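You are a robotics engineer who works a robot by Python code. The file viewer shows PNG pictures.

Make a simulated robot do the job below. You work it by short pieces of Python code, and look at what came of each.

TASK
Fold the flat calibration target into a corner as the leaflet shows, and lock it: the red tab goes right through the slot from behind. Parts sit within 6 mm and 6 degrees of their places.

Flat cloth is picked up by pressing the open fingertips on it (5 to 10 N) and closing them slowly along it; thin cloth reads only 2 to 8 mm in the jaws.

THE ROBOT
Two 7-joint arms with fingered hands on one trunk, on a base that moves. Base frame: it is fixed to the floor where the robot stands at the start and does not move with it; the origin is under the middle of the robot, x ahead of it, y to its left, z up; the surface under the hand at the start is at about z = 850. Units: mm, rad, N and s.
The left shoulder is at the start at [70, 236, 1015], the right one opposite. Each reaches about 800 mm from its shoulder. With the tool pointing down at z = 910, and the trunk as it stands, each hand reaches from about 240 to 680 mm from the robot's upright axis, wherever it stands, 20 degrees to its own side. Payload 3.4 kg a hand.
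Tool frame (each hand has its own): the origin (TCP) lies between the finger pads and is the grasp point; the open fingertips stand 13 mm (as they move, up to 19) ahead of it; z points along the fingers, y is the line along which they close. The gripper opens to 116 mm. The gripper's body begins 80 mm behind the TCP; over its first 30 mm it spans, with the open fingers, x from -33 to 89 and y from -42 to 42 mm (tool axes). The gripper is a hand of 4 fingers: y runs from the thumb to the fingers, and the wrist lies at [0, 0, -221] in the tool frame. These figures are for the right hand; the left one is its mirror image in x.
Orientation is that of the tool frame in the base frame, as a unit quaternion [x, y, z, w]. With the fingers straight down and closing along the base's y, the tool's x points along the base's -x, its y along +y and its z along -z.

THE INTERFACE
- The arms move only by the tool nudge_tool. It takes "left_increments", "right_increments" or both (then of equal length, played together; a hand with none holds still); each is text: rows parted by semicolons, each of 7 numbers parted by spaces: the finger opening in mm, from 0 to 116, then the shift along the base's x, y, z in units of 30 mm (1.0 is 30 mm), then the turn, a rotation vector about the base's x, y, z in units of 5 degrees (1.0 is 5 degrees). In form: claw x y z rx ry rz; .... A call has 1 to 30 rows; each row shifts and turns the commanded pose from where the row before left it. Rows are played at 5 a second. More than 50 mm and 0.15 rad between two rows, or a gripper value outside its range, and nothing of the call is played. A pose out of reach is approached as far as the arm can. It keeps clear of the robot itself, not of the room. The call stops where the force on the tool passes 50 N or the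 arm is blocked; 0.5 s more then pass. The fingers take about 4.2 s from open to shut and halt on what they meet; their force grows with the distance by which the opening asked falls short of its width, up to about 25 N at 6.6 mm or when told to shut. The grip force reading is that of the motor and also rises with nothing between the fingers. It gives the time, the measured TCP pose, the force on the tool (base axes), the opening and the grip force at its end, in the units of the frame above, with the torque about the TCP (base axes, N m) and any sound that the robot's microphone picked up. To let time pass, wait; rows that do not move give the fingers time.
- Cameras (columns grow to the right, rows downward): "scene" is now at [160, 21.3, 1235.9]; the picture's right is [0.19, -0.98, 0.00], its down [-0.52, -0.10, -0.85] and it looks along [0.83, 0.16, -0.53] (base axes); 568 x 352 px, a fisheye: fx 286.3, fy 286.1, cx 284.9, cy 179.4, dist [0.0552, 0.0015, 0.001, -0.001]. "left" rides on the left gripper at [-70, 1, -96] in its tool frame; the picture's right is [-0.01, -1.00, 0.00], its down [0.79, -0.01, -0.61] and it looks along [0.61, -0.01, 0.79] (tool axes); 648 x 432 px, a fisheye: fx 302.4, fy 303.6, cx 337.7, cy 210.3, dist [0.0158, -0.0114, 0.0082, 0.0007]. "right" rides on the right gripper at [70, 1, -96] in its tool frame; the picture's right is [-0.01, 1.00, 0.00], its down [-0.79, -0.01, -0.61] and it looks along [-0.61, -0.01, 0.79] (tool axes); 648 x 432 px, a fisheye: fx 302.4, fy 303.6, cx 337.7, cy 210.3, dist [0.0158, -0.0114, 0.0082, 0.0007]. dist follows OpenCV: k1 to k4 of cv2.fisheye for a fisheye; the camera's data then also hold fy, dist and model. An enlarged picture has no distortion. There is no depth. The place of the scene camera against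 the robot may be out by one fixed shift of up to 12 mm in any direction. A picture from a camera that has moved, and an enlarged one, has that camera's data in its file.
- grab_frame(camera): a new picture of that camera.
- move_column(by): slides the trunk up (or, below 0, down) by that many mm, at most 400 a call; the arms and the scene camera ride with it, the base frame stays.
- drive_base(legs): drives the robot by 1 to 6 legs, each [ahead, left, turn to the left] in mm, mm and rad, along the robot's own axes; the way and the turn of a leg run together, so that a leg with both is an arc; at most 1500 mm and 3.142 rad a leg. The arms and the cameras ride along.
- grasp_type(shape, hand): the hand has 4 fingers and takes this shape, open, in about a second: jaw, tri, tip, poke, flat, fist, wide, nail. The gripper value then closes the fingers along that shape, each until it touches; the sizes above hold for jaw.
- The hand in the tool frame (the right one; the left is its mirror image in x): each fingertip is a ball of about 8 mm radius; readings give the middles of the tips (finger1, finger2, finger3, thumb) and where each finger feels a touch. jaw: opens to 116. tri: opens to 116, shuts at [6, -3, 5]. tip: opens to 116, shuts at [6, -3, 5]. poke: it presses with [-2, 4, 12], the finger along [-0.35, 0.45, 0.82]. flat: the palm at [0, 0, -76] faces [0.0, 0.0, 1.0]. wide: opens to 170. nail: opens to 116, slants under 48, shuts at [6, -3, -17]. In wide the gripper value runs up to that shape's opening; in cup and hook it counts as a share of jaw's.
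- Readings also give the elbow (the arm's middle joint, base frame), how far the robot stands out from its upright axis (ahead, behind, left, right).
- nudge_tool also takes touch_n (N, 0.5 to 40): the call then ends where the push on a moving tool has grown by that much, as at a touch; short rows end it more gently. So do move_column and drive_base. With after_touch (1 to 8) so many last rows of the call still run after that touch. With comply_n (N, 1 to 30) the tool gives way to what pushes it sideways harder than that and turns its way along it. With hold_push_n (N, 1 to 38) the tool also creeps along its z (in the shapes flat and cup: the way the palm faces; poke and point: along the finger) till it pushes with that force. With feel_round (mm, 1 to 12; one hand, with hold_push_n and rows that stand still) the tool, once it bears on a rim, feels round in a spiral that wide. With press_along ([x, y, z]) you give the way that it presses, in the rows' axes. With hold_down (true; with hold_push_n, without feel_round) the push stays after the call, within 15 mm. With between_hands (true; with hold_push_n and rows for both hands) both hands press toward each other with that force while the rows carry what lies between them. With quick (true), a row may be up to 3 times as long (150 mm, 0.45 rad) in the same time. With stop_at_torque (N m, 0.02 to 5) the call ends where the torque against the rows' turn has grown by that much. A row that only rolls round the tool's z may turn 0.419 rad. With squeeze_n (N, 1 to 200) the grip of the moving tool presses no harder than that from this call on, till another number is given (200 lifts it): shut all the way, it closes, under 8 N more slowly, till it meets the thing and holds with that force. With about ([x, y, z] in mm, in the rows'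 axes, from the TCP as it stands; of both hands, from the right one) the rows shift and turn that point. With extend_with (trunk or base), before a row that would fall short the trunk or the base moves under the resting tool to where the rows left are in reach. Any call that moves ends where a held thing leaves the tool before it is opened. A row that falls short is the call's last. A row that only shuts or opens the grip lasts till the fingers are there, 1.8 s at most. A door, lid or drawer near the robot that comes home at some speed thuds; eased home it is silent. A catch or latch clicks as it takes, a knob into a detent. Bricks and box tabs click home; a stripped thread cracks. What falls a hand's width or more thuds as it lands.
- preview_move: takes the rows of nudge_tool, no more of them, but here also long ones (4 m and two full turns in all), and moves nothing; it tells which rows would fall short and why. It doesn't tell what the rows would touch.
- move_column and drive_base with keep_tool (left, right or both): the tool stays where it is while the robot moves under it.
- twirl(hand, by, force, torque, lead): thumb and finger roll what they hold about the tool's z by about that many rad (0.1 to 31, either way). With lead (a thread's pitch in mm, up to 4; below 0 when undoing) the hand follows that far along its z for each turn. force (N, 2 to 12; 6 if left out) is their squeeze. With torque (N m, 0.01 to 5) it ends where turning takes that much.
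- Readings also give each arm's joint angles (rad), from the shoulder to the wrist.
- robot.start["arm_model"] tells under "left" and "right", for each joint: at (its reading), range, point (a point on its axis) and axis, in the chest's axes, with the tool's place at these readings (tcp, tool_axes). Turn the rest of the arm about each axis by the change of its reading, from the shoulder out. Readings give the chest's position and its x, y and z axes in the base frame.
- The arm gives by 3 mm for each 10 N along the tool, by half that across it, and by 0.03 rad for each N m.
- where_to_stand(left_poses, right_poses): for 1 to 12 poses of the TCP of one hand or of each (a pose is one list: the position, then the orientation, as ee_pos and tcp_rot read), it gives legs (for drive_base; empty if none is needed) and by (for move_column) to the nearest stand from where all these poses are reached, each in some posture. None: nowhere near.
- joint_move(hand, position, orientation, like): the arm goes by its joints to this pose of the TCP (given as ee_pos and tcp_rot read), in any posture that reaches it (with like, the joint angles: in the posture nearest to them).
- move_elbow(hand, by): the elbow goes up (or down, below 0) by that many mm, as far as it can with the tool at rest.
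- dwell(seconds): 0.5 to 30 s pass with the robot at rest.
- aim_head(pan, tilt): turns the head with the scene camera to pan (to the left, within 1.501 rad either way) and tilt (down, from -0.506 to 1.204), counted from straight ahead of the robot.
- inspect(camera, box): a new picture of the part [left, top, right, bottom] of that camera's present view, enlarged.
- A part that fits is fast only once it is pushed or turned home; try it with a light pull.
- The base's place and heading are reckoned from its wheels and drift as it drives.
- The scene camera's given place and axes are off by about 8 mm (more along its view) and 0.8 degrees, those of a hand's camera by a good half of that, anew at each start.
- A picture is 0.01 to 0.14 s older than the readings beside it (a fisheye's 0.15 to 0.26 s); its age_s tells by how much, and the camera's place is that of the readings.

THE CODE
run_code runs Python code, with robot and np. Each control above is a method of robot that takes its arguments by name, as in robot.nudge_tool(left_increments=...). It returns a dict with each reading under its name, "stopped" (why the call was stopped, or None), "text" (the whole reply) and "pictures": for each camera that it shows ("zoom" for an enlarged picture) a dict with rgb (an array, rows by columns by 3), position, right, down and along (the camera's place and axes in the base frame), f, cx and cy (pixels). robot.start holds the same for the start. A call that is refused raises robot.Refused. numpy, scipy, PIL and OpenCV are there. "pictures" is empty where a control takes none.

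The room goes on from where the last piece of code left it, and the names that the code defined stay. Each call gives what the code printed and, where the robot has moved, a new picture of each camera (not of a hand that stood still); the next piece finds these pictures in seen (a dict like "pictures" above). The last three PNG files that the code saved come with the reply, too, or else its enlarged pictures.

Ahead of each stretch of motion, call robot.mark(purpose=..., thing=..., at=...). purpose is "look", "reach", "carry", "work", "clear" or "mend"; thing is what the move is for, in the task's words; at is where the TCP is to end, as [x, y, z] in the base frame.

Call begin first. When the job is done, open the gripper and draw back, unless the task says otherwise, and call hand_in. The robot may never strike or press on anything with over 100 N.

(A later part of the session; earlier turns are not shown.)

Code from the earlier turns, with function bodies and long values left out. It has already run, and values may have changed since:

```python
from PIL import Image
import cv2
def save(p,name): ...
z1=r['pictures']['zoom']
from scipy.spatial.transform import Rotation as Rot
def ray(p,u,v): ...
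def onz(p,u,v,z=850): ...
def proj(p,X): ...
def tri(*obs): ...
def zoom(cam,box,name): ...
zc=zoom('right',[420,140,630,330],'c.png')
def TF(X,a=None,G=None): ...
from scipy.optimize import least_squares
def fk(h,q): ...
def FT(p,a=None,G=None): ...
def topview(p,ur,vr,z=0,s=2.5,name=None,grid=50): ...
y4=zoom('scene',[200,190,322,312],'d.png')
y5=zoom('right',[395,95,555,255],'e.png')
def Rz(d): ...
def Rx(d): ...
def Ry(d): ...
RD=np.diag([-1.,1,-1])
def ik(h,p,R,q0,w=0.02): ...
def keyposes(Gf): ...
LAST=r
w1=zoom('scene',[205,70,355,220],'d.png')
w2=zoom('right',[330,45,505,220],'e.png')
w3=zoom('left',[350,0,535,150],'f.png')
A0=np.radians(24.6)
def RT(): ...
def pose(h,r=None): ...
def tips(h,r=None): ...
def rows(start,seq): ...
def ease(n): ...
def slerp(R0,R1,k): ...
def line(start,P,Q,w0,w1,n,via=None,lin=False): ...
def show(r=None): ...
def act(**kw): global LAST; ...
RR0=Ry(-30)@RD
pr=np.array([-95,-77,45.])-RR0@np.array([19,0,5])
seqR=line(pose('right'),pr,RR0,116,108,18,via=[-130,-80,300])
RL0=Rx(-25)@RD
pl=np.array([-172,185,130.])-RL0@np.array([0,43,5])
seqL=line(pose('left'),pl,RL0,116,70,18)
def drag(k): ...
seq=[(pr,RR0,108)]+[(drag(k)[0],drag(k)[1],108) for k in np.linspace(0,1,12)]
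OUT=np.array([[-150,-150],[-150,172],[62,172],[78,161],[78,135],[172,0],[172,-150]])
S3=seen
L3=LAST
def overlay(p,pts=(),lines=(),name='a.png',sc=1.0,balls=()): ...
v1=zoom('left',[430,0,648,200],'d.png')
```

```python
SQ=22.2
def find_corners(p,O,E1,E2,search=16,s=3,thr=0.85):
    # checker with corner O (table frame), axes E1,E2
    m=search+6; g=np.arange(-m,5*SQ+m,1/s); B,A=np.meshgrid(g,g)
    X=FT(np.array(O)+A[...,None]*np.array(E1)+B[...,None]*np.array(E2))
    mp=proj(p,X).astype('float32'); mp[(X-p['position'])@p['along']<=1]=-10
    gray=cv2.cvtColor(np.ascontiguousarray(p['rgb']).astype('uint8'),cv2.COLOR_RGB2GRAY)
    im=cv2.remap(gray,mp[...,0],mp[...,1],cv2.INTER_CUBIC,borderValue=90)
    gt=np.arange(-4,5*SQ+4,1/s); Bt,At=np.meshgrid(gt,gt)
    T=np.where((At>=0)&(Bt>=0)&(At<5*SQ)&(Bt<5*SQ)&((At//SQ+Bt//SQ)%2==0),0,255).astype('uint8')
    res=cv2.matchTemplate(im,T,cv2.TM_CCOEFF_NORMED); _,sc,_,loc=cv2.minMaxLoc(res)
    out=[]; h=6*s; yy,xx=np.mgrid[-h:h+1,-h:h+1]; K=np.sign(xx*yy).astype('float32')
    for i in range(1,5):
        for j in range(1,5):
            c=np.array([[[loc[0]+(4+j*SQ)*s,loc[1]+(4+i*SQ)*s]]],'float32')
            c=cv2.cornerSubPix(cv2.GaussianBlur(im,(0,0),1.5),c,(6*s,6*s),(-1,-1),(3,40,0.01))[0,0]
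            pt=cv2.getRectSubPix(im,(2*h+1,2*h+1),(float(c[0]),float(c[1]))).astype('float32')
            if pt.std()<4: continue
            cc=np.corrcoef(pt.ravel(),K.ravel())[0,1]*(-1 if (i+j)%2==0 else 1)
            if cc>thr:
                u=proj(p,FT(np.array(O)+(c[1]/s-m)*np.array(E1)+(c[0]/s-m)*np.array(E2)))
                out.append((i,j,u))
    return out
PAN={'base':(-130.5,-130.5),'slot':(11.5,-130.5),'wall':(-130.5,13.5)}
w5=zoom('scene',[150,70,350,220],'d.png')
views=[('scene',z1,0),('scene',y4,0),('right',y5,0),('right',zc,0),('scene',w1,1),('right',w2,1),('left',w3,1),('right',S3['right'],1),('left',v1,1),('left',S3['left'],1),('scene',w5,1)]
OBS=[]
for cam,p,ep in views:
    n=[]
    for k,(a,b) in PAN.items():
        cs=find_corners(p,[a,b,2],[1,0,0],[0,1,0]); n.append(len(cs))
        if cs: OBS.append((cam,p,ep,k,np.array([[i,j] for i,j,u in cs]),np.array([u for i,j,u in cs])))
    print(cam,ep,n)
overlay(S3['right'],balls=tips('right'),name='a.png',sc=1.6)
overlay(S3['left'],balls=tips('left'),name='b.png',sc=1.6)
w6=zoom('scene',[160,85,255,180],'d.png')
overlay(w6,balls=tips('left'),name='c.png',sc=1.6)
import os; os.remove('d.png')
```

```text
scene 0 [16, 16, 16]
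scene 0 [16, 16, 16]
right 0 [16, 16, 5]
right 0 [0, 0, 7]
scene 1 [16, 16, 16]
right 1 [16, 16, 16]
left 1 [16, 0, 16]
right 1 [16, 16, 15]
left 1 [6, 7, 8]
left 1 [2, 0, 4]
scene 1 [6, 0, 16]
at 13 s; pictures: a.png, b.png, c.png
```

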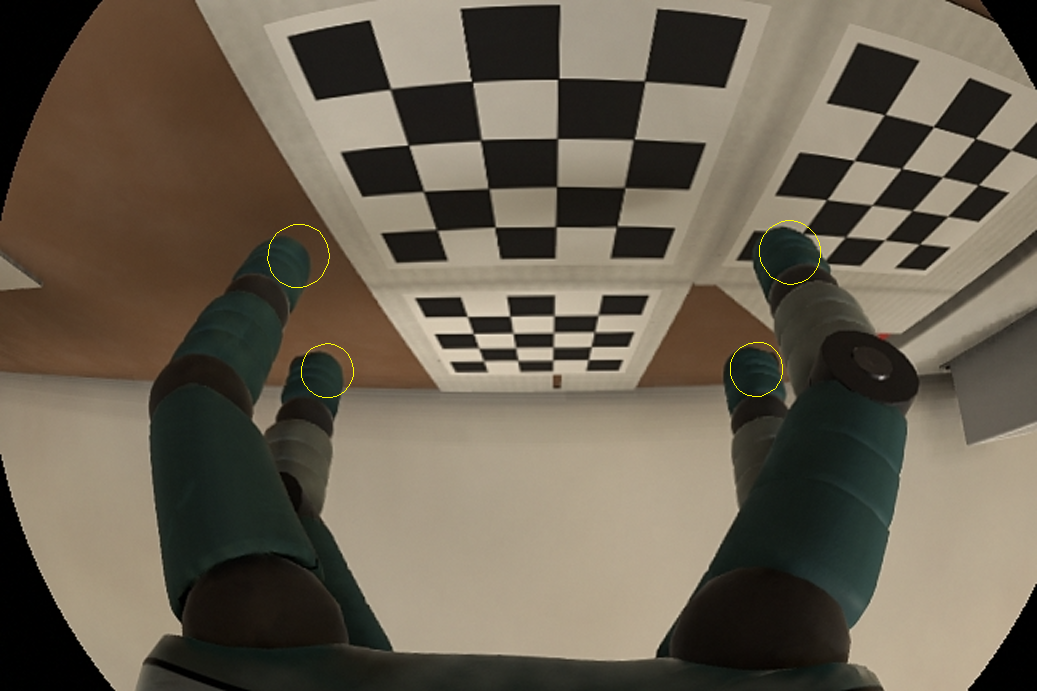

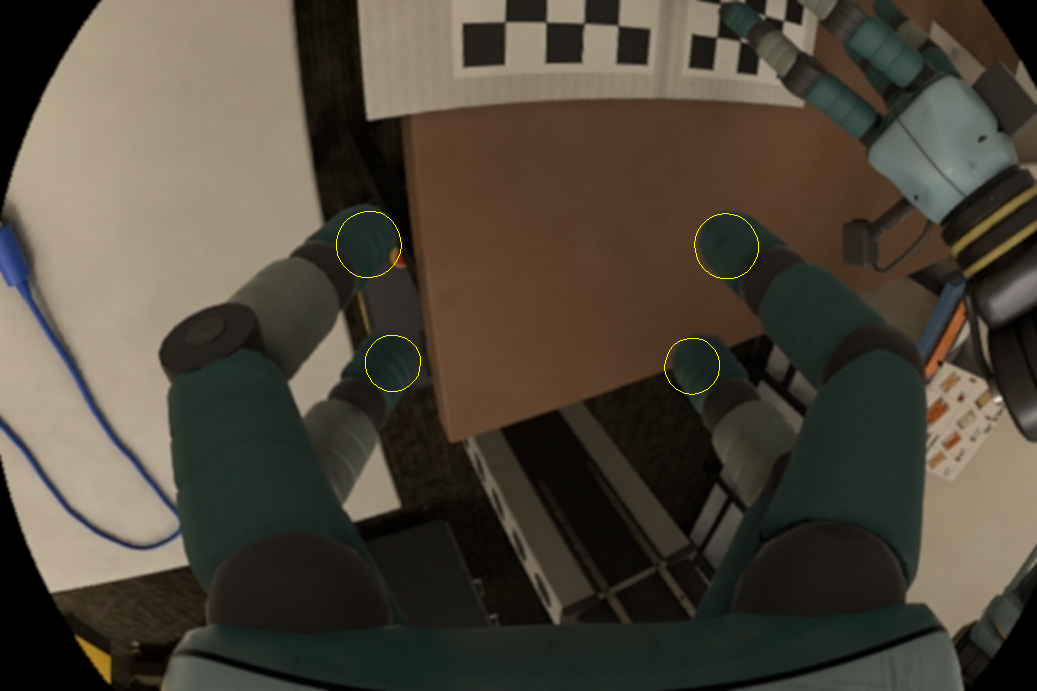

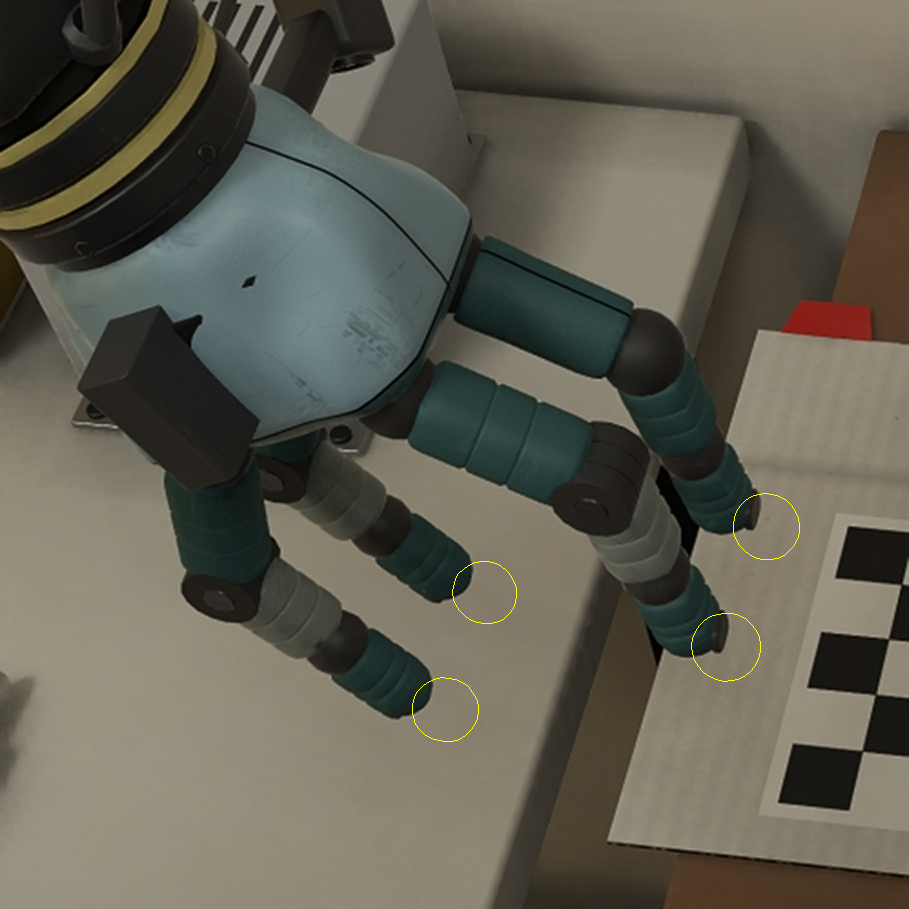

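```python
def sc2(u,sc): return (np.array(u,float)+0.5)/sc-0.5
TOBS=[('right',S3['right'],FT(tips('right',L3)),sc2([(785,256),(752,373),(317,378),(280,265)],1.6)),
('left',S3['left'],FT(tips('left',L3)),sc2([(363,238),(385,360),(700,362),(734,242)],1.6)),
('scene',w6,FT(tips('left',L3)),sc2([(441,571),(399,686),(690,625),(724,503)],1.6)),
('left',v1,FT(tips('right',L3)),sc2([(217,606),(288,488),(473,526),(386,620)],1.5))]
def corr(p,c):
    M=np.array([p['right'],p['down'],p['along']]).T
    U_,_,V_=np.linalg.svd(M); M=U_@V_
    q=dict(p); q['position']=p['position']+M@c[:3]; M2=M@cv2.Rodrigues(np.radians(c[3:6]))[0]
    q['right'],q['down'],q['along']=M2.T; return q
ids={}
for o in OBS: ids.setdefault(tuple(np.round(o[1]['position'])),len(ids))
def unpack(x):
    C={'scene':x[0:6],'right':x[6:12],'left':x[12:18]}
    return C,x[18:21],x[21:24],x[24],x[25],x[26],x[27],x[28:].reshape(-1,6)
def resid(x,ret=False):
    C,e0,e1,z,sq,a,b,dv=unpack(x); out=[]; info=[]
    for cam,p,ep,k,ij,uv in OBS:
        e=(e0,e1)[ep]; o={'base':(-75,-75),'slot':(a,-75),'wall':(-75,b)}[k]
        X=np.c_[np.array(o)+(ij-2.5)*sq,np.full(len(ij),z)]@Rz(e[2]).T+[e[0],e[1],0]
        q=corr(p,C[cam]+dv[ids[tuple(np.round(p['position']))]]); X=FT(X)
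        r=(proj(q,X)-uv)/0.5; out.append(r.ravel()); info.append((cam,ep,k,round(float(np.abs(r).mean()*0.5),2)))
    for cam,p,X,uv in TOBS:
        q=corr(p,C[cam]); r=(proj(q,X)-uv)*np.linalg.norm(X-q['position'],axis=1)[:,None]/p['f']/1.5; out.append(r.ravel()); info.append((cam,np.round(r*1.5,1).tolist()))
    out.append(C['scene']/[8,8,10,.8,.8,.8]); out.append(C['right']/[4,4,5,.5,.5,.5]); out.append(C['left']/[4,4,5,.5,.5,.5])
    out.append((dv/[.8,.8,.8,.12,.12,.12]).ravel())
    return info if ret else np.concatenate(out)
x0=np.r_[np.zeros(24),2,22.2,67,69,np.zeros(6*len(ids))]
s=least_squares(resid,x0,loss='soft_l1',f_scale=2)
CAL,e0,e1,zs,sq,a_,b_,dv=unpack(s.x)
print({k:np.round(v,2).tolist() for k,v in CAL.items()},e0,np.round(e1,2).tolist(),zs,sq,a_,b_); print(np.round(dv,2).tolist()); print(resid(s.x,True))
print(np.round(np.sqrt(np.diag(np.linalg.inv(s.jac.T@s.jac)))[:28],2).tolist())
```

```text
{'scene': [7.08, -4.23, 9.0, -0.71, 0.12, -0.48], 'right': [3.85, -2.69, 3.99, -0.14, -0.55, 0.14], 'left': [-2.5, 0.51, 4.24, 0.01, 0.54, -0.03]} [-6.8 -4.8 -0.2] [-1.66, -3.93, -0.16] 2.413482866416454 21.968955573731503 66.8896080169078 66.88677326627584
[[0.13, -0.28, 0.83, -0.02, -0.03, 0.01], [-0.05, 0.03, -0.0, -0.01, -0.01, -0.01], [-0.24, -0.34, -0.12, -0.0, -0.07, -0.06], [0.17, -0.5, -0.06, 0.07, -0.0, -0.01], [-0.14, 0.13, -0.62, 0.03, 0.0, -0.02], [0.08, 0.01, 0.33, 0.01, 0.01, 0.01], [0.45, 0.16, 0.13, -0.07, 0.06, 0.14], [-0.21, 0.13, 0.24, -0.05, 0.02, 0.06], [-0.31, 0.01, -0.71, 0.08, 0.05, 0.02], [-0.01, 0.18, -0.14, -0.04, -0.0, -0.01]]
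[('scene', 0, 'base', 0.12), ('scene', 0, 'slot', 0.11), ('scene', 0, 'wall', 0.14), ('scene', 0, 'base', 0.15), ('scene', 0, 'slot', 0.13), ('scene', 0, 'wall', 0.16), ('right', 0, 'base', 0.15), ('right', 0, 'slot', 0.13), ('right', 0, 'wall', 0.19), ('right', 0, 'wall', 0.23), ('scene', 1, 'base', 0.15), ('scene', 1, 'slot', 0.15), ('scene', 1, 'wall', 0.14), ('right', 1, 'base', 0.18), ('right', 1, 'slot', 0.16), ('right', 1, 'wall', 0.2), ('left', 1, 'base', 0.18), ('left', 1, 'wall', 0.18), ('right', 1, 'base', 0.22), ('right', 1, 'slot', 0.15), ('right', 1, 'wall', 0.13), ('left', 1, 'base', 0.12), ('left', 1, 'slot', 0.25), ('left', 1, 'wall', 0.19), ('left', 1, 'base', 0.27), ('left', 1, 'wall', 0.23), ('scene', 1, 'base', 0.12), ('scene', 1, 'wall', 0.1), ('right', [[1.0, 0.4], [0.7, 1.4], [-0.7, 0.5], [0.3, -0.2]]), ('left', [[1.1, 0.0], [1.9, 0.5], [0.1, 0.8], [0.8, -0.1]]), ('scene', [[0.4, -1.0], [0.4, 0.2], [-1.3, 0.3], [0.8, 0.1]]), ('left', [[-0.6, 1.7], [-0.2, -0.8], [-1.0, -0.6], [-0.9, -1.0]])]
[1.45, 0.93, 1.19, 0.08, 0.12, 0.11, 0.77, 0.64, 0.87, 0.09, 0.11, 0.11, 0.67, 0.65, 0.82, 0.12, 0.13, 0.12, 1.07, 1.12, 0.15, 0.71, 0.76, 0.12, 0.88, 0.04, 0.27, 0.23]
at 13 s; pictures: none, as the robot has not moved
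```

```python
G0=FT([e1[0],e1[1],0]); A0=A0+np.radians(e1[2]); SQ=22.0
def zoomc(cam,box,name=None):
    z=robot.inspect(camera=cam,box=[int(b) for b in box])['pictures']['zoom']
    if name: save(z,name)
    return corr(z,CAL[cam])
def frame(cam): return corr(robot.grab_frame(camera=cam)['pictures'][cam],CAL[cam])
p,R=pose('right'); T=tips('right'); mid=(T[0]+T[3])/2; print(T)
d=np.array([-95,-77,17])-mid
seq=[(p+d*k,R,108) for k in (0.3,0.7,1.0)]+[(p+d+[0,0,-1.5*i],R,108) for i in range(1,10)]
robot.mark(purpose="reach",thing="base panel of the calibration target",at=FT(p+d+[0,0,-7]).tolist())
r=act(right_increments=rows((p,R),seq),touch_n=4)
```

```text
[[ -95.    -9.1   47.2]
 [ -61.5   -8.6   66.4]
 [ -61.5 -135.3   66. ]
 [ -94.8 -132.6   47.1]]
t 16.1 stopped: stopped in row 11 (right hand): the force on the tool changed by as much as was asked; the commanded pose now lies on the row's line, as far along as the tool got
   right_touch: [-, -, -, [23.4, -67.5, 10.8]]
   right joints allow a turn about the tool's z of: [0.349, -6.283]
   robot x, y, heading: [192.8, -101.2, 0.442]
   chest position: [198.8, -98.7, 1293.2]
   stopped in row 11 (right hand): the force on the tool changed by as much as was asked; the commanded pose now lies on the row's line, as far along as the tool got
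left p [-171.9  149.3  154.1] z [-0.003, -0.423, -0.906] y [-0.005, 0.906, -0.423] F [-0.4  0.1  0.7] w 71.5 gf 0.1 q [1.82, 0.87, -2.18, 1.61, -0.97, 0.93, -1.16] elbow [-415.9  387.7  477. ]
    tips [[-153.3, 186.2, 132.1], [-191.0, 186.1, 131.7], [-190.6, 108.8, 168.2], [-152.8, 107.1, 168.1]]
right p [-81.2 -79.2  23.4] z [0.5, -0.002, -0.866] y [0.001, 1.0, -0.001] F [0.1 0.3 1.2] w 108.6 gf 0.0 q [1.25, 0.22, -1.86, 1.23, -2.35, 0.97, 2.98] elbow [-338.3 -311.9  349.8]
    tips [[-95.3, -16.7, 10.5], [-62.3, -16.2, 28.7], [-62.4, -142.9, 28.5], [-94.7, -140.7, 10.3]]
at 16 s; pictures: scene, right
```

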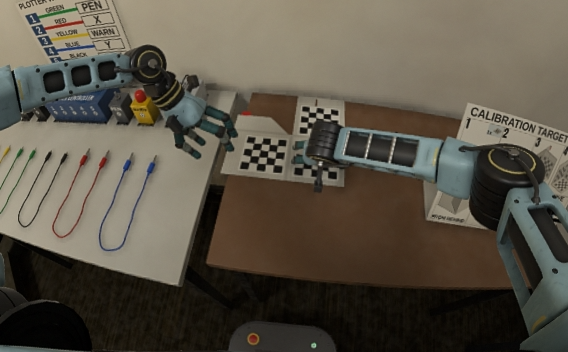

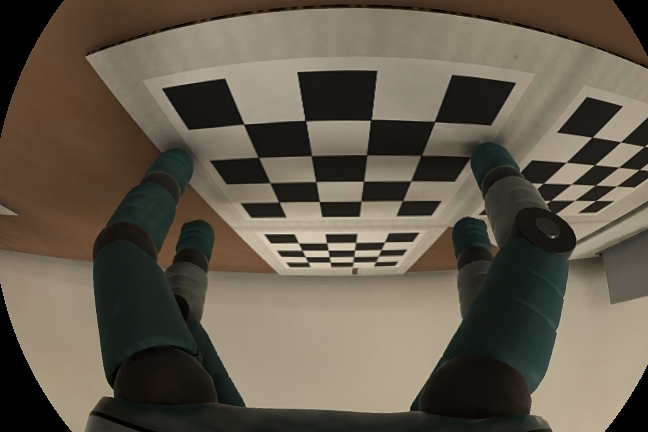

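```python
KS=np.r_[0.008,0.025,0.05,0.085,0.125,0.165,0.205,0.24,0.26]
st=drag(0)[:2]
seq=[(st[0],st[1],108)]*3+[(drag(k)[0],drag(k)[1],108) for k in KS]
robot.mark(purpose="carry",thing="calibration target",at=FT(drag(1)[0]).tolist())
r=act(right_increments=rows(st,seq),hold_push_n=6,press_along=[0,0,-1])
print(drag(KS[-1])[0],drag(KS[-1])[2:])
```

```text
t 19.4 stopped: None
   right_touch: [[23.8, 68.9, 10.0], -, -, [21.1, -56.7, 9.9]]
   right joints allow a turn about the tool's z of: [1.047, -6.283]
   robot x, y, heading: [192.8, -101.2, 0.442]
   chest position: [196.5, -98.4, 1294.9]
left p [-172.3  149.3  154.5] z [-0.001, -0.423, -0.906] y [-0.005, 0.906, -0.423] F [-0.6 -0.1  0. ] w 71.6 gf 0.1 q [1.82, 0.87, -2.18, 1.61, -0.97, 0.93, -1.16] elbow [-415.9  387.7  477. ]
    tips [[-153.7, 186.2, 132.5], [-191.4, 186.1, 132.1], [-191.0, 108.8, 168.6], [-153.2, 107.1, 168.6]]
right p [-108.9 -103.7   19.7] z [0.47, 0.173, -0.865] y [-0.329, 0.944, 0.01] F [ 0.5 -0.3  3.5] w 103.9 gf 0.7 q [1.28, 0.45, -1.92, 1.47, -2.36, 0.78, 2.72] elbow [-348.6 -374.6  362.4]
    tips [[-142.9, -49.2, 7.5], [-110.0, -43.2, 25.6], [-71.2, -152.5, 24.4], [-101.3, -165.8, 6.8]]
[-108.9 -100.4   23.8] (array([-103.9,  -96.6,   10. ]), np.float64(19.118854125806095))
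at 19 s; pictures: scene, right
```

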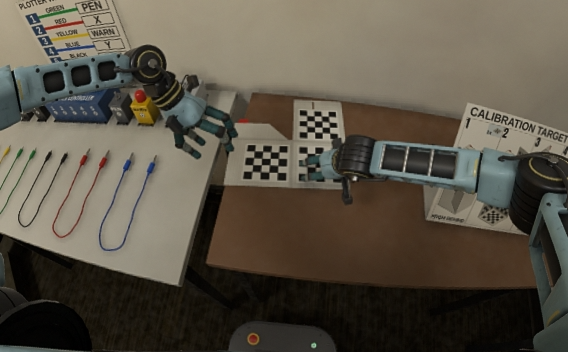

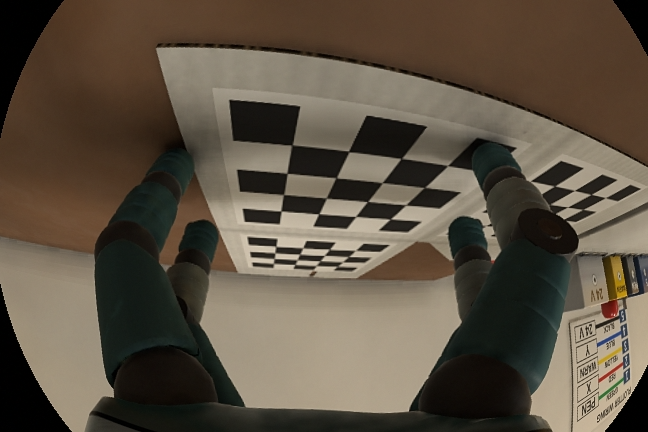

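```python
def sheet_frames(S):
    # S: u,v,psi,slot angle,wall angle,flap angle,tab angle -> rigid transforms (R,t) of panels, from flat sheet coords (s,t,n)
    u,v,psi,a,b,c,d=S[:7]
    R0=Rz(psi); t0=np.array([u,v,1.2])
    def child(R,t,Rl,o): o=np.array(o,float); return R@Rl, t+R@(o-Rl@o)
    F={'base':(R0,t0)}
    F['slot']=child(R0,t0,Ry(-a),[0,0,0]); F['wall']=child(R0,t0,Rx(b),[0,0,0])
    F['flap']=child(*F['wall'],Ry(-c),[2,0,0]); F['tab']=child(*F['flap'],Ry(-d),[62,0,0])
    return F
POLY={'base':[[-150,-150],[-150,0],[0,0],[0,-150]],'slot':[[0,0],[172,0],[172,-150],[0,-150]],'wall':[[-150,0],[-150,172],[2,172],[2,0]],'flap':[[2,12],[2,172],[62,172],[62,72]],'tab':[[62,132],[62,164],[78,160.5],[78,135.5]]}
def SP(S,k,pts):
    R,t=sheet_frames(S)[k]; pts=np.array(pts,float)
    if pts.shape[-1]==2: pts=np.concatenate([pts,np.zeros(pts.shape[:-1]+(1,))],-1)
    return pts@R.T+t
def outlines(S):
    return [SP(S,k,v+[v[0]]) for k,v in POLY.items()]+[SP(S,'slot',[[131,-57],[165,-57],[165,-63],[131,-63],[131,-57]])]
CH={'base':(-130,-130),'slot':(12,-130),'wall':(-130,12)}
def fit_sheet(pics,S,free=(0,1,2),search=16,panels=('base','slot','wall')):
    S=np.array(S,float)
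    for it in range(2):
        ob=[]
        for p in pics:
            for k in panels:
                R,t=sheet_frames(S)[k]
                if (TF(p['position'])-t)@R[:,2]<15: continue
                cs=find_corners(p,SP(S,k,list(CH[k])+[1.2]),R[:,0],R[:,1],search=search if it==0 else 4)
                if len(cs)>1: ob.append((p,k,np.array([[CH[k][0]+i*SQ,CH[k][1]+j*SQ,1.2] for i,j,u in cs]),np.array([u for i,j,u in cs])))
        def f(x,each=False):
            Z=S.copy(); Z[list(free)]=x; o=[]
            for p,k,X,uv in ob:
                W=FT(SP(Z,k,X)); o.append(((proj(p,W)-uv)*np.linalg.norm(W-p['position'],axis=1)[:,None]/p['f']).ravel())
            return o if each else np.concatenate(o)
        s=least_squares(f,S[list(free)],loss='soft_l1'); S[list(free)]=s.x
    print('fit',np.round(S,1).tolist(),[(o[1],len(o[2]),round(float(np.abs(e).mean()),2)) for o,e in zip(ob,f(s.x,True))])
    return S
c1=zoomc('scene',[205,70,355,220])
topview(c1,(-200,200),(-180,220),2.4,name='a.png')
SH=fit_sheet([c1,frame('right')],[-10,-5,3,0,0,0,0])
overlay(c1,lines=outlines(SH),balls=tips('right'),name='b.png',sc=1.5)
print(LAST['right_fingertips'])
```

```text
fit [-19.3, -2.7, 4.9, 0.0, 0.0, 0.0, 0.0] [('base', 2, 0.57), ('slot', 16, 0.56), ('wall', 16, 0.66), ('base', 16, 0.46), ('slot', 15, 0.69), ('wall', 6, 0.88)]
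[[18.7, 62.5, 4.0], [-19.0, 57.5, 4.9], [-19.6, -58.4, 5.2], [17.6, -61.3, 4.0]]
at 19 s; pictures: a.png, b.png
```

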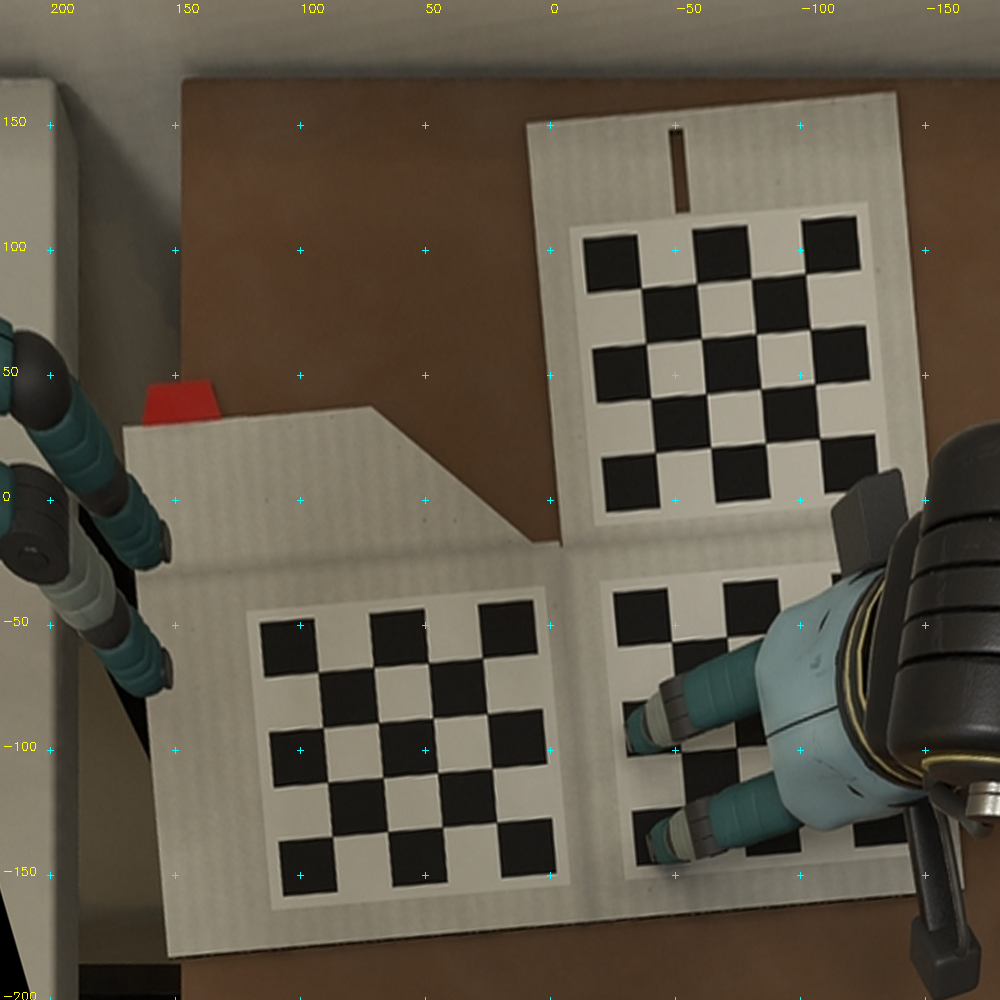

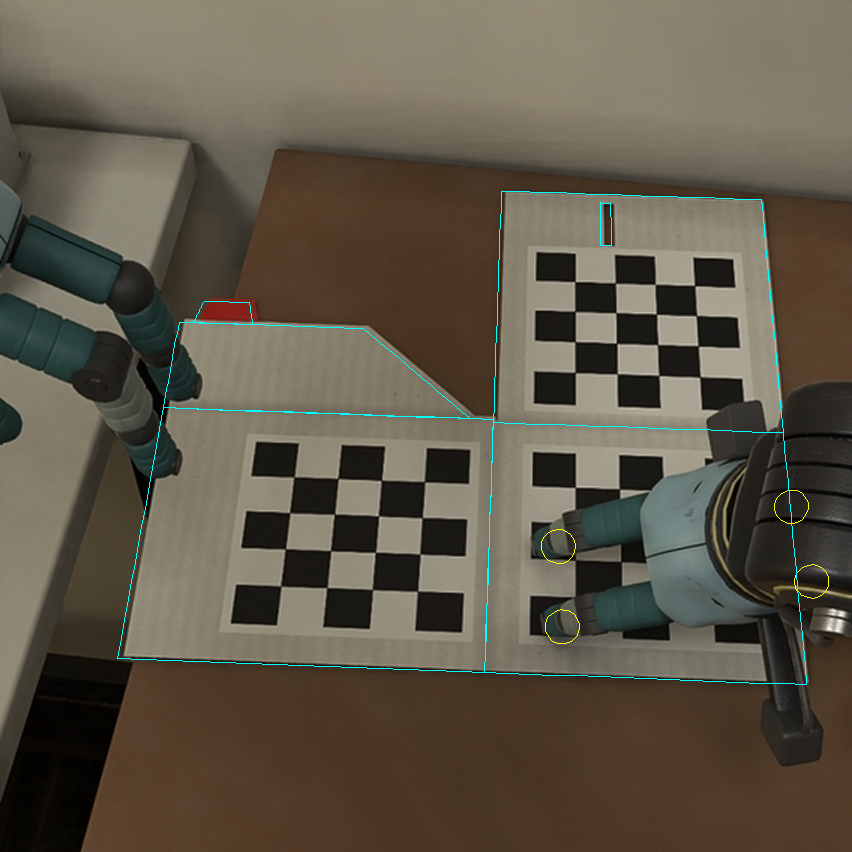

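```python
d1=zoomc('right',[400,60,600,260],'a.png')
d2=zoomc('right',[130,20,300,190],'b.png')
d3=zoomc('left',[380,0,560,130],'c.png')
```

```text
at 19 s; pictures: a.png, b.png, c.png
```

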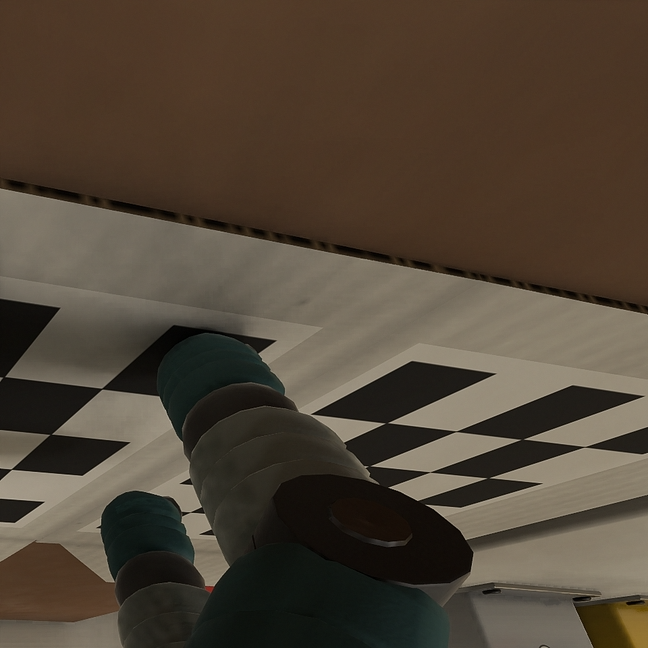

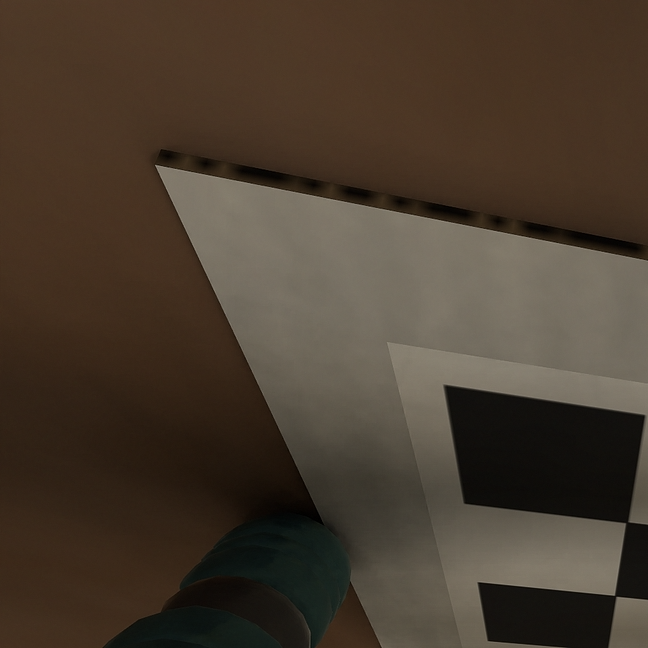

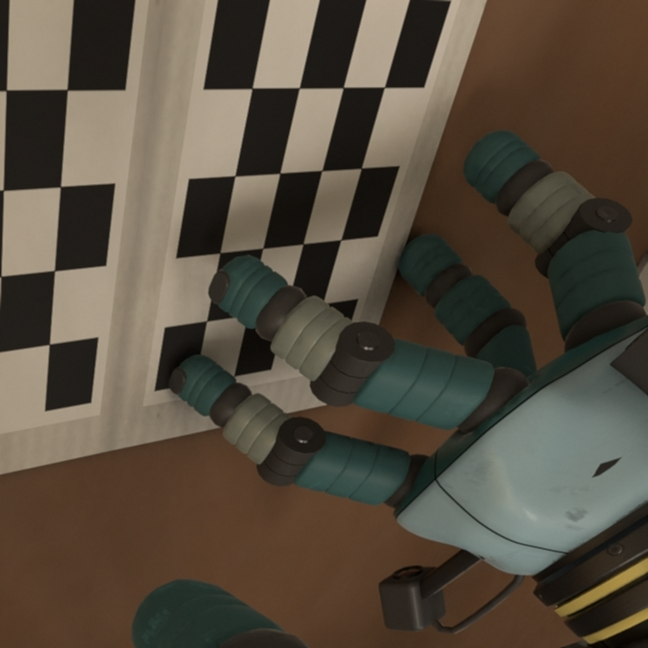

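```python
def cam_offset(p,S,panels=('base','slot','wall')):
    ob=[]
    for k in panels:
        R,t=sheet_frames(S)[k]
        if (TF(p['position'])-t)@R[:,2]<15: continue
        cs=find_corners(p,SP(S,k,list(CH[k])+[1.2]),R[:,0],R[:,1],search=8)
        ob+=[(SP(S,k,[CH[k][0]+i*SQ,CH[k][1]+j*SQ,1.2]),u) for i,j,u in cs]
    X=FT(np.array([o[0] for o in ob])); uv=np.array([o[1] for o in ob])
    s=least_squares(lambda c:np.r_[(proj(corr(p,c),X)-uv).ravel()/0.3,c/[3,3,3,.5,.5,.5]],np.zeros(6),loss='soft_l1')
    q=corr(p,s.x); print('cam offset',TF(q['position'])-TF(p['position']),np.round(s.x[3:],2).tolist(),len(ob),round(float(np.abs(s.fun[:-6]).mean()*0.3),2)); return q
SH=fit_sheet([c1,d3],SH,search=5)
q=cam_offset(frame('right'),SH)
u=proj(frame('left'),FT(tips('right')[1])); print(u)
d4=zoomc('left',[440,0,520,60],'a.png')
overlay(d4,balls=tips('right'),name='a.png',sc=1.5)
u=proj(frame('scene'),FT(tips('left')[2])); 
d5=zoomc('scene',[u[0]-25,u[1]-25,u[0]+15,u[1]+15],'b.png')
overlay(d5,balls=tips('left'),name='b.png',sc=1.5)
```

```text
fit [-19.8, -3.3, 4.7, 0.0, 0.0, 0.0, 0.0] [('base', 2, 0.78), ('slot', 16, 0.7), ('wall', 16, 0.69), ('base', 12, 0.52), ('wall', 4, 0.63)]
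cam offset [-0.9 -0.1 -0.2] [-0.14, -0.34, 0.27] 37 0.16
[465.6  27.4]
at 19 s; pictures: a.png, b.png
```

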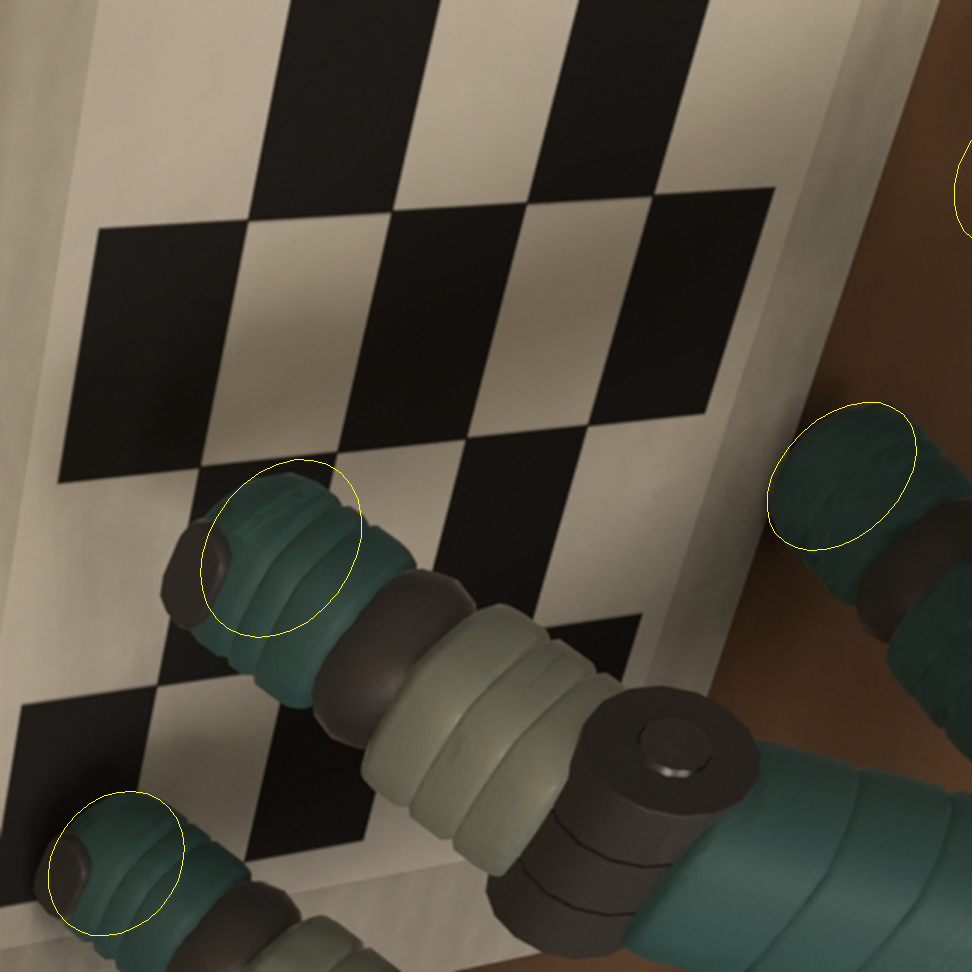

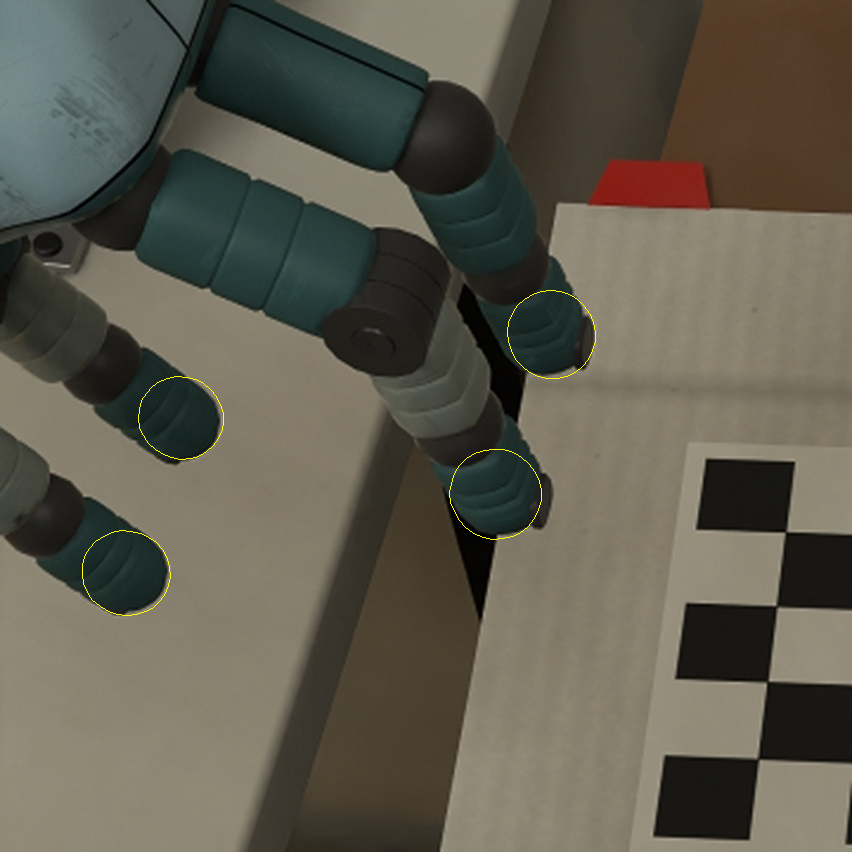

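```python
R1=Rz(SH[2])@RR0
mid=SP(SH,'base',[-62,-20]); mid[2]=38
P1=mid-R1@np.array([19,0,-14])
p,R=pose('right')
robot.mark(purpose="mend",thing="calibration target",at=FT(P1-[0,0,28]).tolist())
seq=line((p,R),P1,R1,104,116,6,via=p+[0,5,22])
seq=[(a,b,w) for (a,b,_),w in zip(seq,[104,104,110,116,116,116])]
print([np.round(s_[0]) for s_ in seq])
r=act(right_increments=rows((p,R),seq))
LAST=robot.grasp_type(shape='wide',hand='right'); show(); print(LAST['right_fingertips'])
```

```text
[array([-109., -103.,   23.]), array([-106.,  -97.,   29.]), array([-96., -82.,  35.]), array([-80., -58.,  37.]), array([-63., -36.,  36.]), array([-57., -26.,  35.])]
t 21.4 stopped: None
   right joints allow a turn about the tool's z of: [0.524, -5.934]
   robot x, y, heading: [192.8, -101.3, 0.442]
   chest position: [198.4, -97.9, 1294.6]
left p [-172.1  149.2  154.3] z [-0.001, -0.423, -0.906] y [-0.005, 0.906, -0.423] F [-0.5 -0.8  0.8] w 71.6 gf 0.1 q [1.82, 0.87, -2.18, 1.61, -0.97, 0.93, -1.16] elbow [-415.9  387.7  477. ]
    tips [[-153.5, 186.0, 132.3], [-191.2, 185.9, 131.9], [-190.7, 108.6, 168.4], [-152.9, 106.9, 168.4]]
right p [-55.7 -25.2  35.2] z [0.5, 0.038, -0.865] y [-0.085, 0.996, -0.006] F [-0.1  0.4 -0.9] w 116.0 gf 0.1 q [1.23, 0.03, -1.8, 0.96, -2.26, 0.93, 2.77] elbow [-340.8 -256.4  346. ]
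    tips [[-74.5, 39.3, 20.1], [-41.7, 42.3, 40.2], [-31.3, -88.7, 41.5], [-63.8, -91.4, 22.5]]
t 22.3 stopped: None
   robot x, y, heading: [192.8, -101.2, 0.442]
   chest position: [198.3, -97.6, 1294.6]
left p [-172.   149.5  154.2] z [-0.003, -0.423, -0.906] y [-0.005, 0.906, -0.423] F [ 0.1  0.6 -0.1] w 71.6 gf 0.0 q [1.82, 0.87, -2.18, 1.61, -0.97, 0.93, -1.16] elbow [-415.9  387.7  477. ]
    tips [[-153.5, 186.3, 132.2], [-191.2, 186.3, 131.8], [-190.7, 108.9, 168.3], [-152.9, 107.2, 168.2]]
right p [-55.7 -24.7  35. ] z [0.502, 0.035, -0.864] y [-0.084, 0.996, -0.008] F [ 0.4 -0.7 -0.4] w 169.2 gf 0.1 q [1.23, 0.03, -1.8, 0.96, -2.26, 0.93, 2.77] elbow [-340.8 -256.4  346. ]
    tips [[-87.1, 67.5, 36.2], [-53.9, 70.0, 54.8], [-38.3, -117.4, 56.7], [-70.0, -120.2, 38.0]]
[[19.4, 94.5, -13.6], [-18.7, 94.0, -12.9], [-18.7, -94.0, -13.3], [18.2, -94.0, -13.2]]
at 22 s; pictures: scene, right
```

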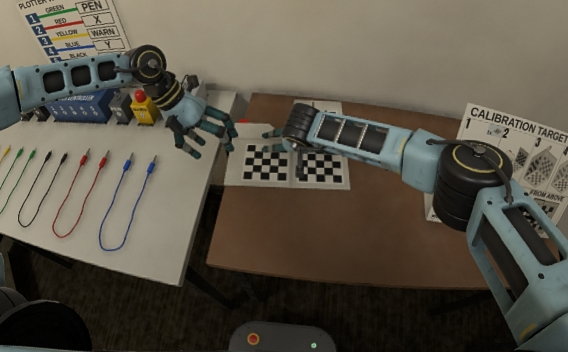

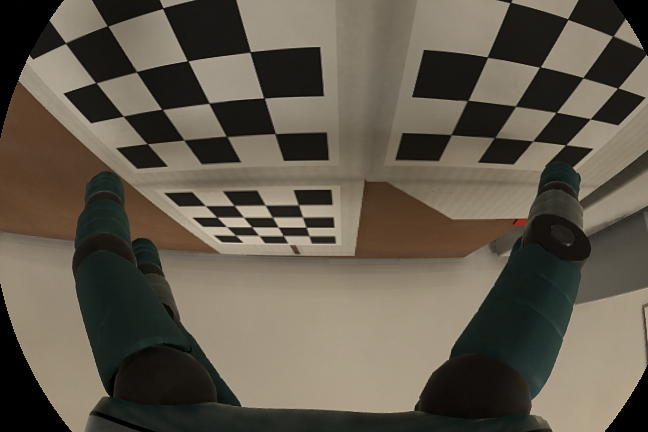

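```python
SH=fit_sheet([frame('right'),zoomc('scene',[205,70,355,220])],SH,search=6)
p,R=pose('right'); Rn=Rx(0.5)@R
seq=[(p+[0,0,-z],Rn,170) for z in (7,15,21)]+[(p+[0,0,-21-1.5*i],Rn,170) for i in range(1,9)]
robot.mark(purpose="reach",thing="calibration target",at=FT(p-[0,0,28]).tolist())
r=act(right_increments=rows((p,R),seq),touch_n=4)
p,R=pose('right'); SA=SH.copy(); cA=SP(SA,'base',[-75,-75]); 
loc=Rz(SA[2]).T@(p-cA); Rloc=Rz(SA[2]).T@R
cB=np.array([-172,-79,cA[2]])
def drag2(k):
    psi=SA[2]+(90-SA[2])*k
    c=cA+(cB-cA)*k+[0,-16*np.sin(np.pi*k**0.8),0]
    return c+Rz(psi)@loc,Rz(psi)@Rloc,c,psi
for k in np.linspace(0,1,11):
    _,_,c,psi=drag2(k); X=c[:2]+(OUT+75)@Rz(psi)[:2,:2].T; print(round(psi),c,X.max(0),X.min(0))
if r['stopped']:
    KS=[0,0,0.015,0.05,0.1,0.15,0.19,0.21]
    robot.mark(purpose="carry",thing="calibration target",at=FT(drag2(1)[0]).tolist())
    r=act(right_increments=rows((p,R),[(drag2(k)[0],drag2(k)[1],170) for k in KS]),hold_push_n=4,press_along=[0,0,-1])
    _,_,c,psi=drag2(KS[-1]); g=c+Rz(psi)@[75,75,0]; print('expected',g,psi)
```

```text
fit [-19.6, -3.5, 4.8, 0.0, 0.0, 0.0, 0.0] [('base', 14, 0.4), ('slot', 16, 0.28), ('wall', 13, 0.46), ('base', 12, 0.56), ('wall', 13, 0.57)]
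t 25.4 stopped: stopped in row 11 (right hand): the force on the tool changed by as much as was asked; the commanded pose now lies on the row's line, as far along as the tool got
   right_touch: [[22.1, 93.2, -6.8], -, -, [21.9, -93.7, -8.1]]
   right joints allow a turn about the tool's z of: [0.349, -5.76]
   robot x, y, heading: [192.8, -101.2, 0.442]
   chest position: [198.0, -97.7, 1294.6]
   stopped in row 11 (right hand): the force on the tool changed by as much as was asked; the commanded pose now lies on the row's line, as far along as the tool got
left p [-172.1  149.4  154.2] z [-0.003, -0.423, -0.906] y [-0.005, 0.906, -0.423] F [ 0.  -0.2 -0.5] w 71.6 gf 0.0 q [1.82, 0.87, -2.18, 1.61, -0.97, 0.93, -1.16] elbow [-415.9  387.7  477. ]
    tips [[-153.5, 186.3, 132.2], [-191.2, 186.2, 131.8], [-190.7, 108.9, 168.3], [-152.9, 107.2, 168.2]]
right p [-57.3 -25.    6.9] z [0.496, 0.044, -0.867] y [-0.086, 0.996, 0.001] F [-0.7  0.6  3.3] w 169.6 gf 0.0 q [1.16, -0.02, -1.8, 0.83, -2.28, 0.86, 2.74] elbow [-349.8 -245.6  330.2]
    tips [[-88.2, 65.1, 8.3], [-55.8, 69.0, 28.2], [-39.6, -117.9, 27.6], [-72.6, -120.7, 9.5]]
5 [-88.1 -84.5   1.2] [164.3 173.1] [-183.5 -165.5]
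13 [-96.5 -91.6   1.2] [161.2 180.3] [-226.4 -181.8]
22 [-104.9  -95.6    1.2] [152.3 184.7] [-266.4 -193.1]
30 [-113.3  -97.7    1.2] [137.8 184.6] [-302.8 -200.4]
39 [-121.7  -98.3    1.2] [117.7 181.5] [-335.1 -203.7]
47 [-130.   -97.3    1.2] [ 92.4 175.1] [-362.6 -203.3]
56 [-138.4  -95.1    1.2] [ 62.1 163.9] [-385.  -199.2]
64 [-146.8  -91.9    1.2] [ 27.4 163.3] [-402.  -191.9]
73 [-155.2  -88.     1.2] [-11.1 170.2] [-413.4 -181.6]
81 [-163.6  -83.6    1.2] [-52.8 171.8] [-419.  -168.9]
90 [-172.   -79.     1.2] [-97. 168.] [-419. -154.]
t 27.8 stopped: None
   right_touch: [[21.7, 96.6, -8.8], -, -, [21.9, -94.8, -8.0]]
   right joints allow a turn about the tool's z of: [0.873, -5.934]
   robot x, y, heading: [192.8, -101.2, 0.442]
   chest position: [198.1, -97.9, 1294.6]
left p [-172.1  149.5  154.3] z [-0.001, -0.423, -0.906] y [-0.005, 0.906, -0.423] F [-0.7 -0.3  0.2] w 71.6 gf 0.0 q [1.82, 0.87, -2.18, 1.61, -0.97, 0.93, -1.16] elbow [-415.9  387.7  477. ]
    tips [[-153.5, 186.4, 132.3], [-191.2, 186.3, 131.9], [-190.8, 109.0, 168.4], [-153.0, 107.3, 168.4]]
right p [-94.4 -29.2   6.4] z [0.461, 0.189, -0.867] y [-0.383, 0.924, -0.002] F [0.1 0.4 2.2] w 170.0 gf 0.0 q [1.2, 0.19, -1.85, 1.18, -2.3, 0.78, 2.58] elbow [-343.2 -302.2  335.4]
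    tips [[-153.7, 50.2, 9.8], [-121.4, 61.0, 27.4], [-49.9, -112.9, 28.1], [-78.1, -126.0, 9.4]]
expected [-65.5   2.2   1.2] 22.691254431491707
at 28 s; pictures: scene, right, 059_zoom.png
```

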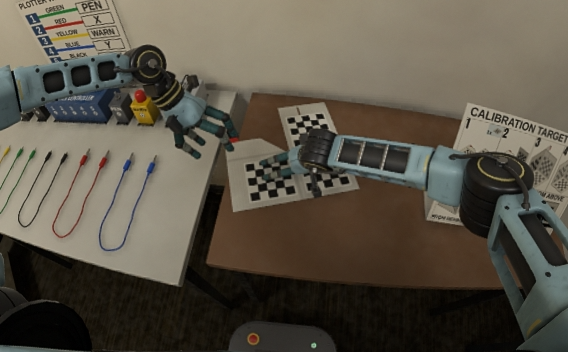

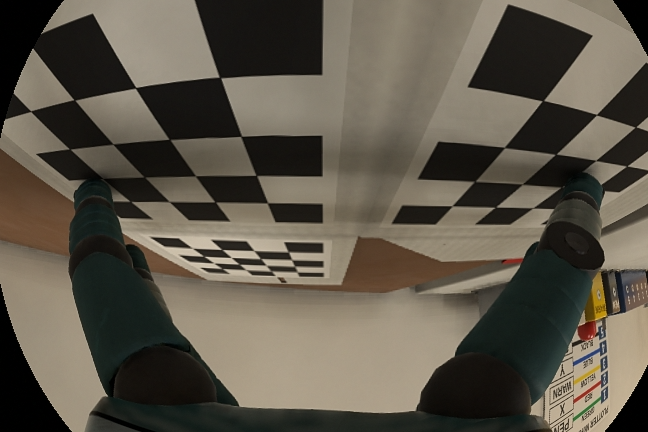

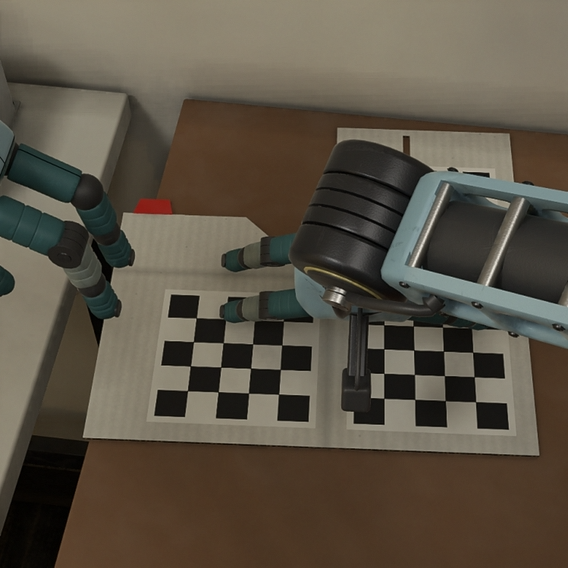

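```python
SH=fit_sheet([frame('right'),zoomc('scene',[205,80,365,240])],[-65,2,22,0,0,0,0],search=10)
p,R=pose('right'); c0=SP(SH,'base',[-75,-75]); ps0=SH[2]
loc=Rz(ps0).T@(p-c0); Rloc=Rz(ps0).T@R
def drag3(k):
    psi=ps0+(90-ps0)*k
    c=c0+(cB-c0)*k+[0,-8*np.sin(np.pi*k**0.8),0]
    return c+Rz(psi)@loc,Rz(psi)@Rloc
seq=[(p,R,170)]+[(*drag3(k),170) for k in ease(22)]
robot.mark(purpose="carry",thing="calibration target",at=FT(drag3(1)[0]).tolist())
r=act(right_increments=rows((p,R),seq),hold_push_n=4,press_along=[0,0,-1])
c1=zoomc('scene',[175,125,365,315])
SH=fit_sheet([frame('right'),frame('left'),c1],[-247,-4,90,0,0,0,0],search=14)
topview(c1,(-440,-80),(-170,230),2,name='a.png')
topview(frame('left'),(-440,-80),(-170,230),1,name='b.png')
```

```text
fit [-56.7, 1.2, 19.1, 0.0, 0.0, 0.0, 0.0] [('base', 15, 0.54), ('slot', 15, 0.53), ('wall', 12, 0.31), ('base', 3, 0.42), ('slot', 9, 0.45), ('wall', 13, 0.47)]
t 33.0 stopped: None
   right_touch: [[21.3, 95.2, -8.5], -, -, [22.0, -94.5, -7.9]]
   right joints allow a turn about the tool's z of: [2.269, -3.665]
   robot x, y, heading: [192.8, -101.2, 0.442]
   chest position: [198.2, -98.3, 1294.6]
left p [-172.1  149.2  154.3] z [-0.003, -0.423, -0.906] y [-0.005, 0.906, -0.423] F [-0.1 -0.4 -0.1] w 71.6 gf 0.2 q [1.82, 0.87, -2.18, 1.61, -0.97, 0.93, -1.16] elbow [-415.9  387.7  477. ]
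    tips [[-153.5, 186.0, 132.3], [-191.2, 185.9, 131.9], [-190.7, 108.6, 168.4], [-152.9, 106.9, 168.3]]
right p [-229.7  -51.7    5.5] z [-0.033, 0.496, -0.868] y [-0.998, -0.059, 0.004] F [ 0.5 -0.   2.5] w 170.0 gf 0.2 q [1.25, 0.51, -1.92, 1.51, -1.46, 0.63, 0.81] elbow [-360.7 -386.5  354.7]
    tips [[-323.8, -80.8, 9.0], [-323.6, -47.7, 27.0], [-135.9, -37.0, 26.7], [-132.9, -68.0, 8.1]]
Traceback (most recent call last):
  File "code25", line 13, in <module>
    SH=fit_sheet([frame('right'),frame('left'),c1],[-247,-4,90,0,0,0,0],search=14)
  File "code20", line 34, in fit_sheet
    s=least_squares(f,S[list(free)],loss='soft_l1'); S[list(free)]=s.x
  File "code20", line 33, in f
    return o if each else np.concatenate(o)
                          ~~~~~~~~~~~~~~^^^
ValueError: need at least one array to concatenate
at 33 s; pictures: scene, right, 064_zoom.png, 066_zoom.png
```

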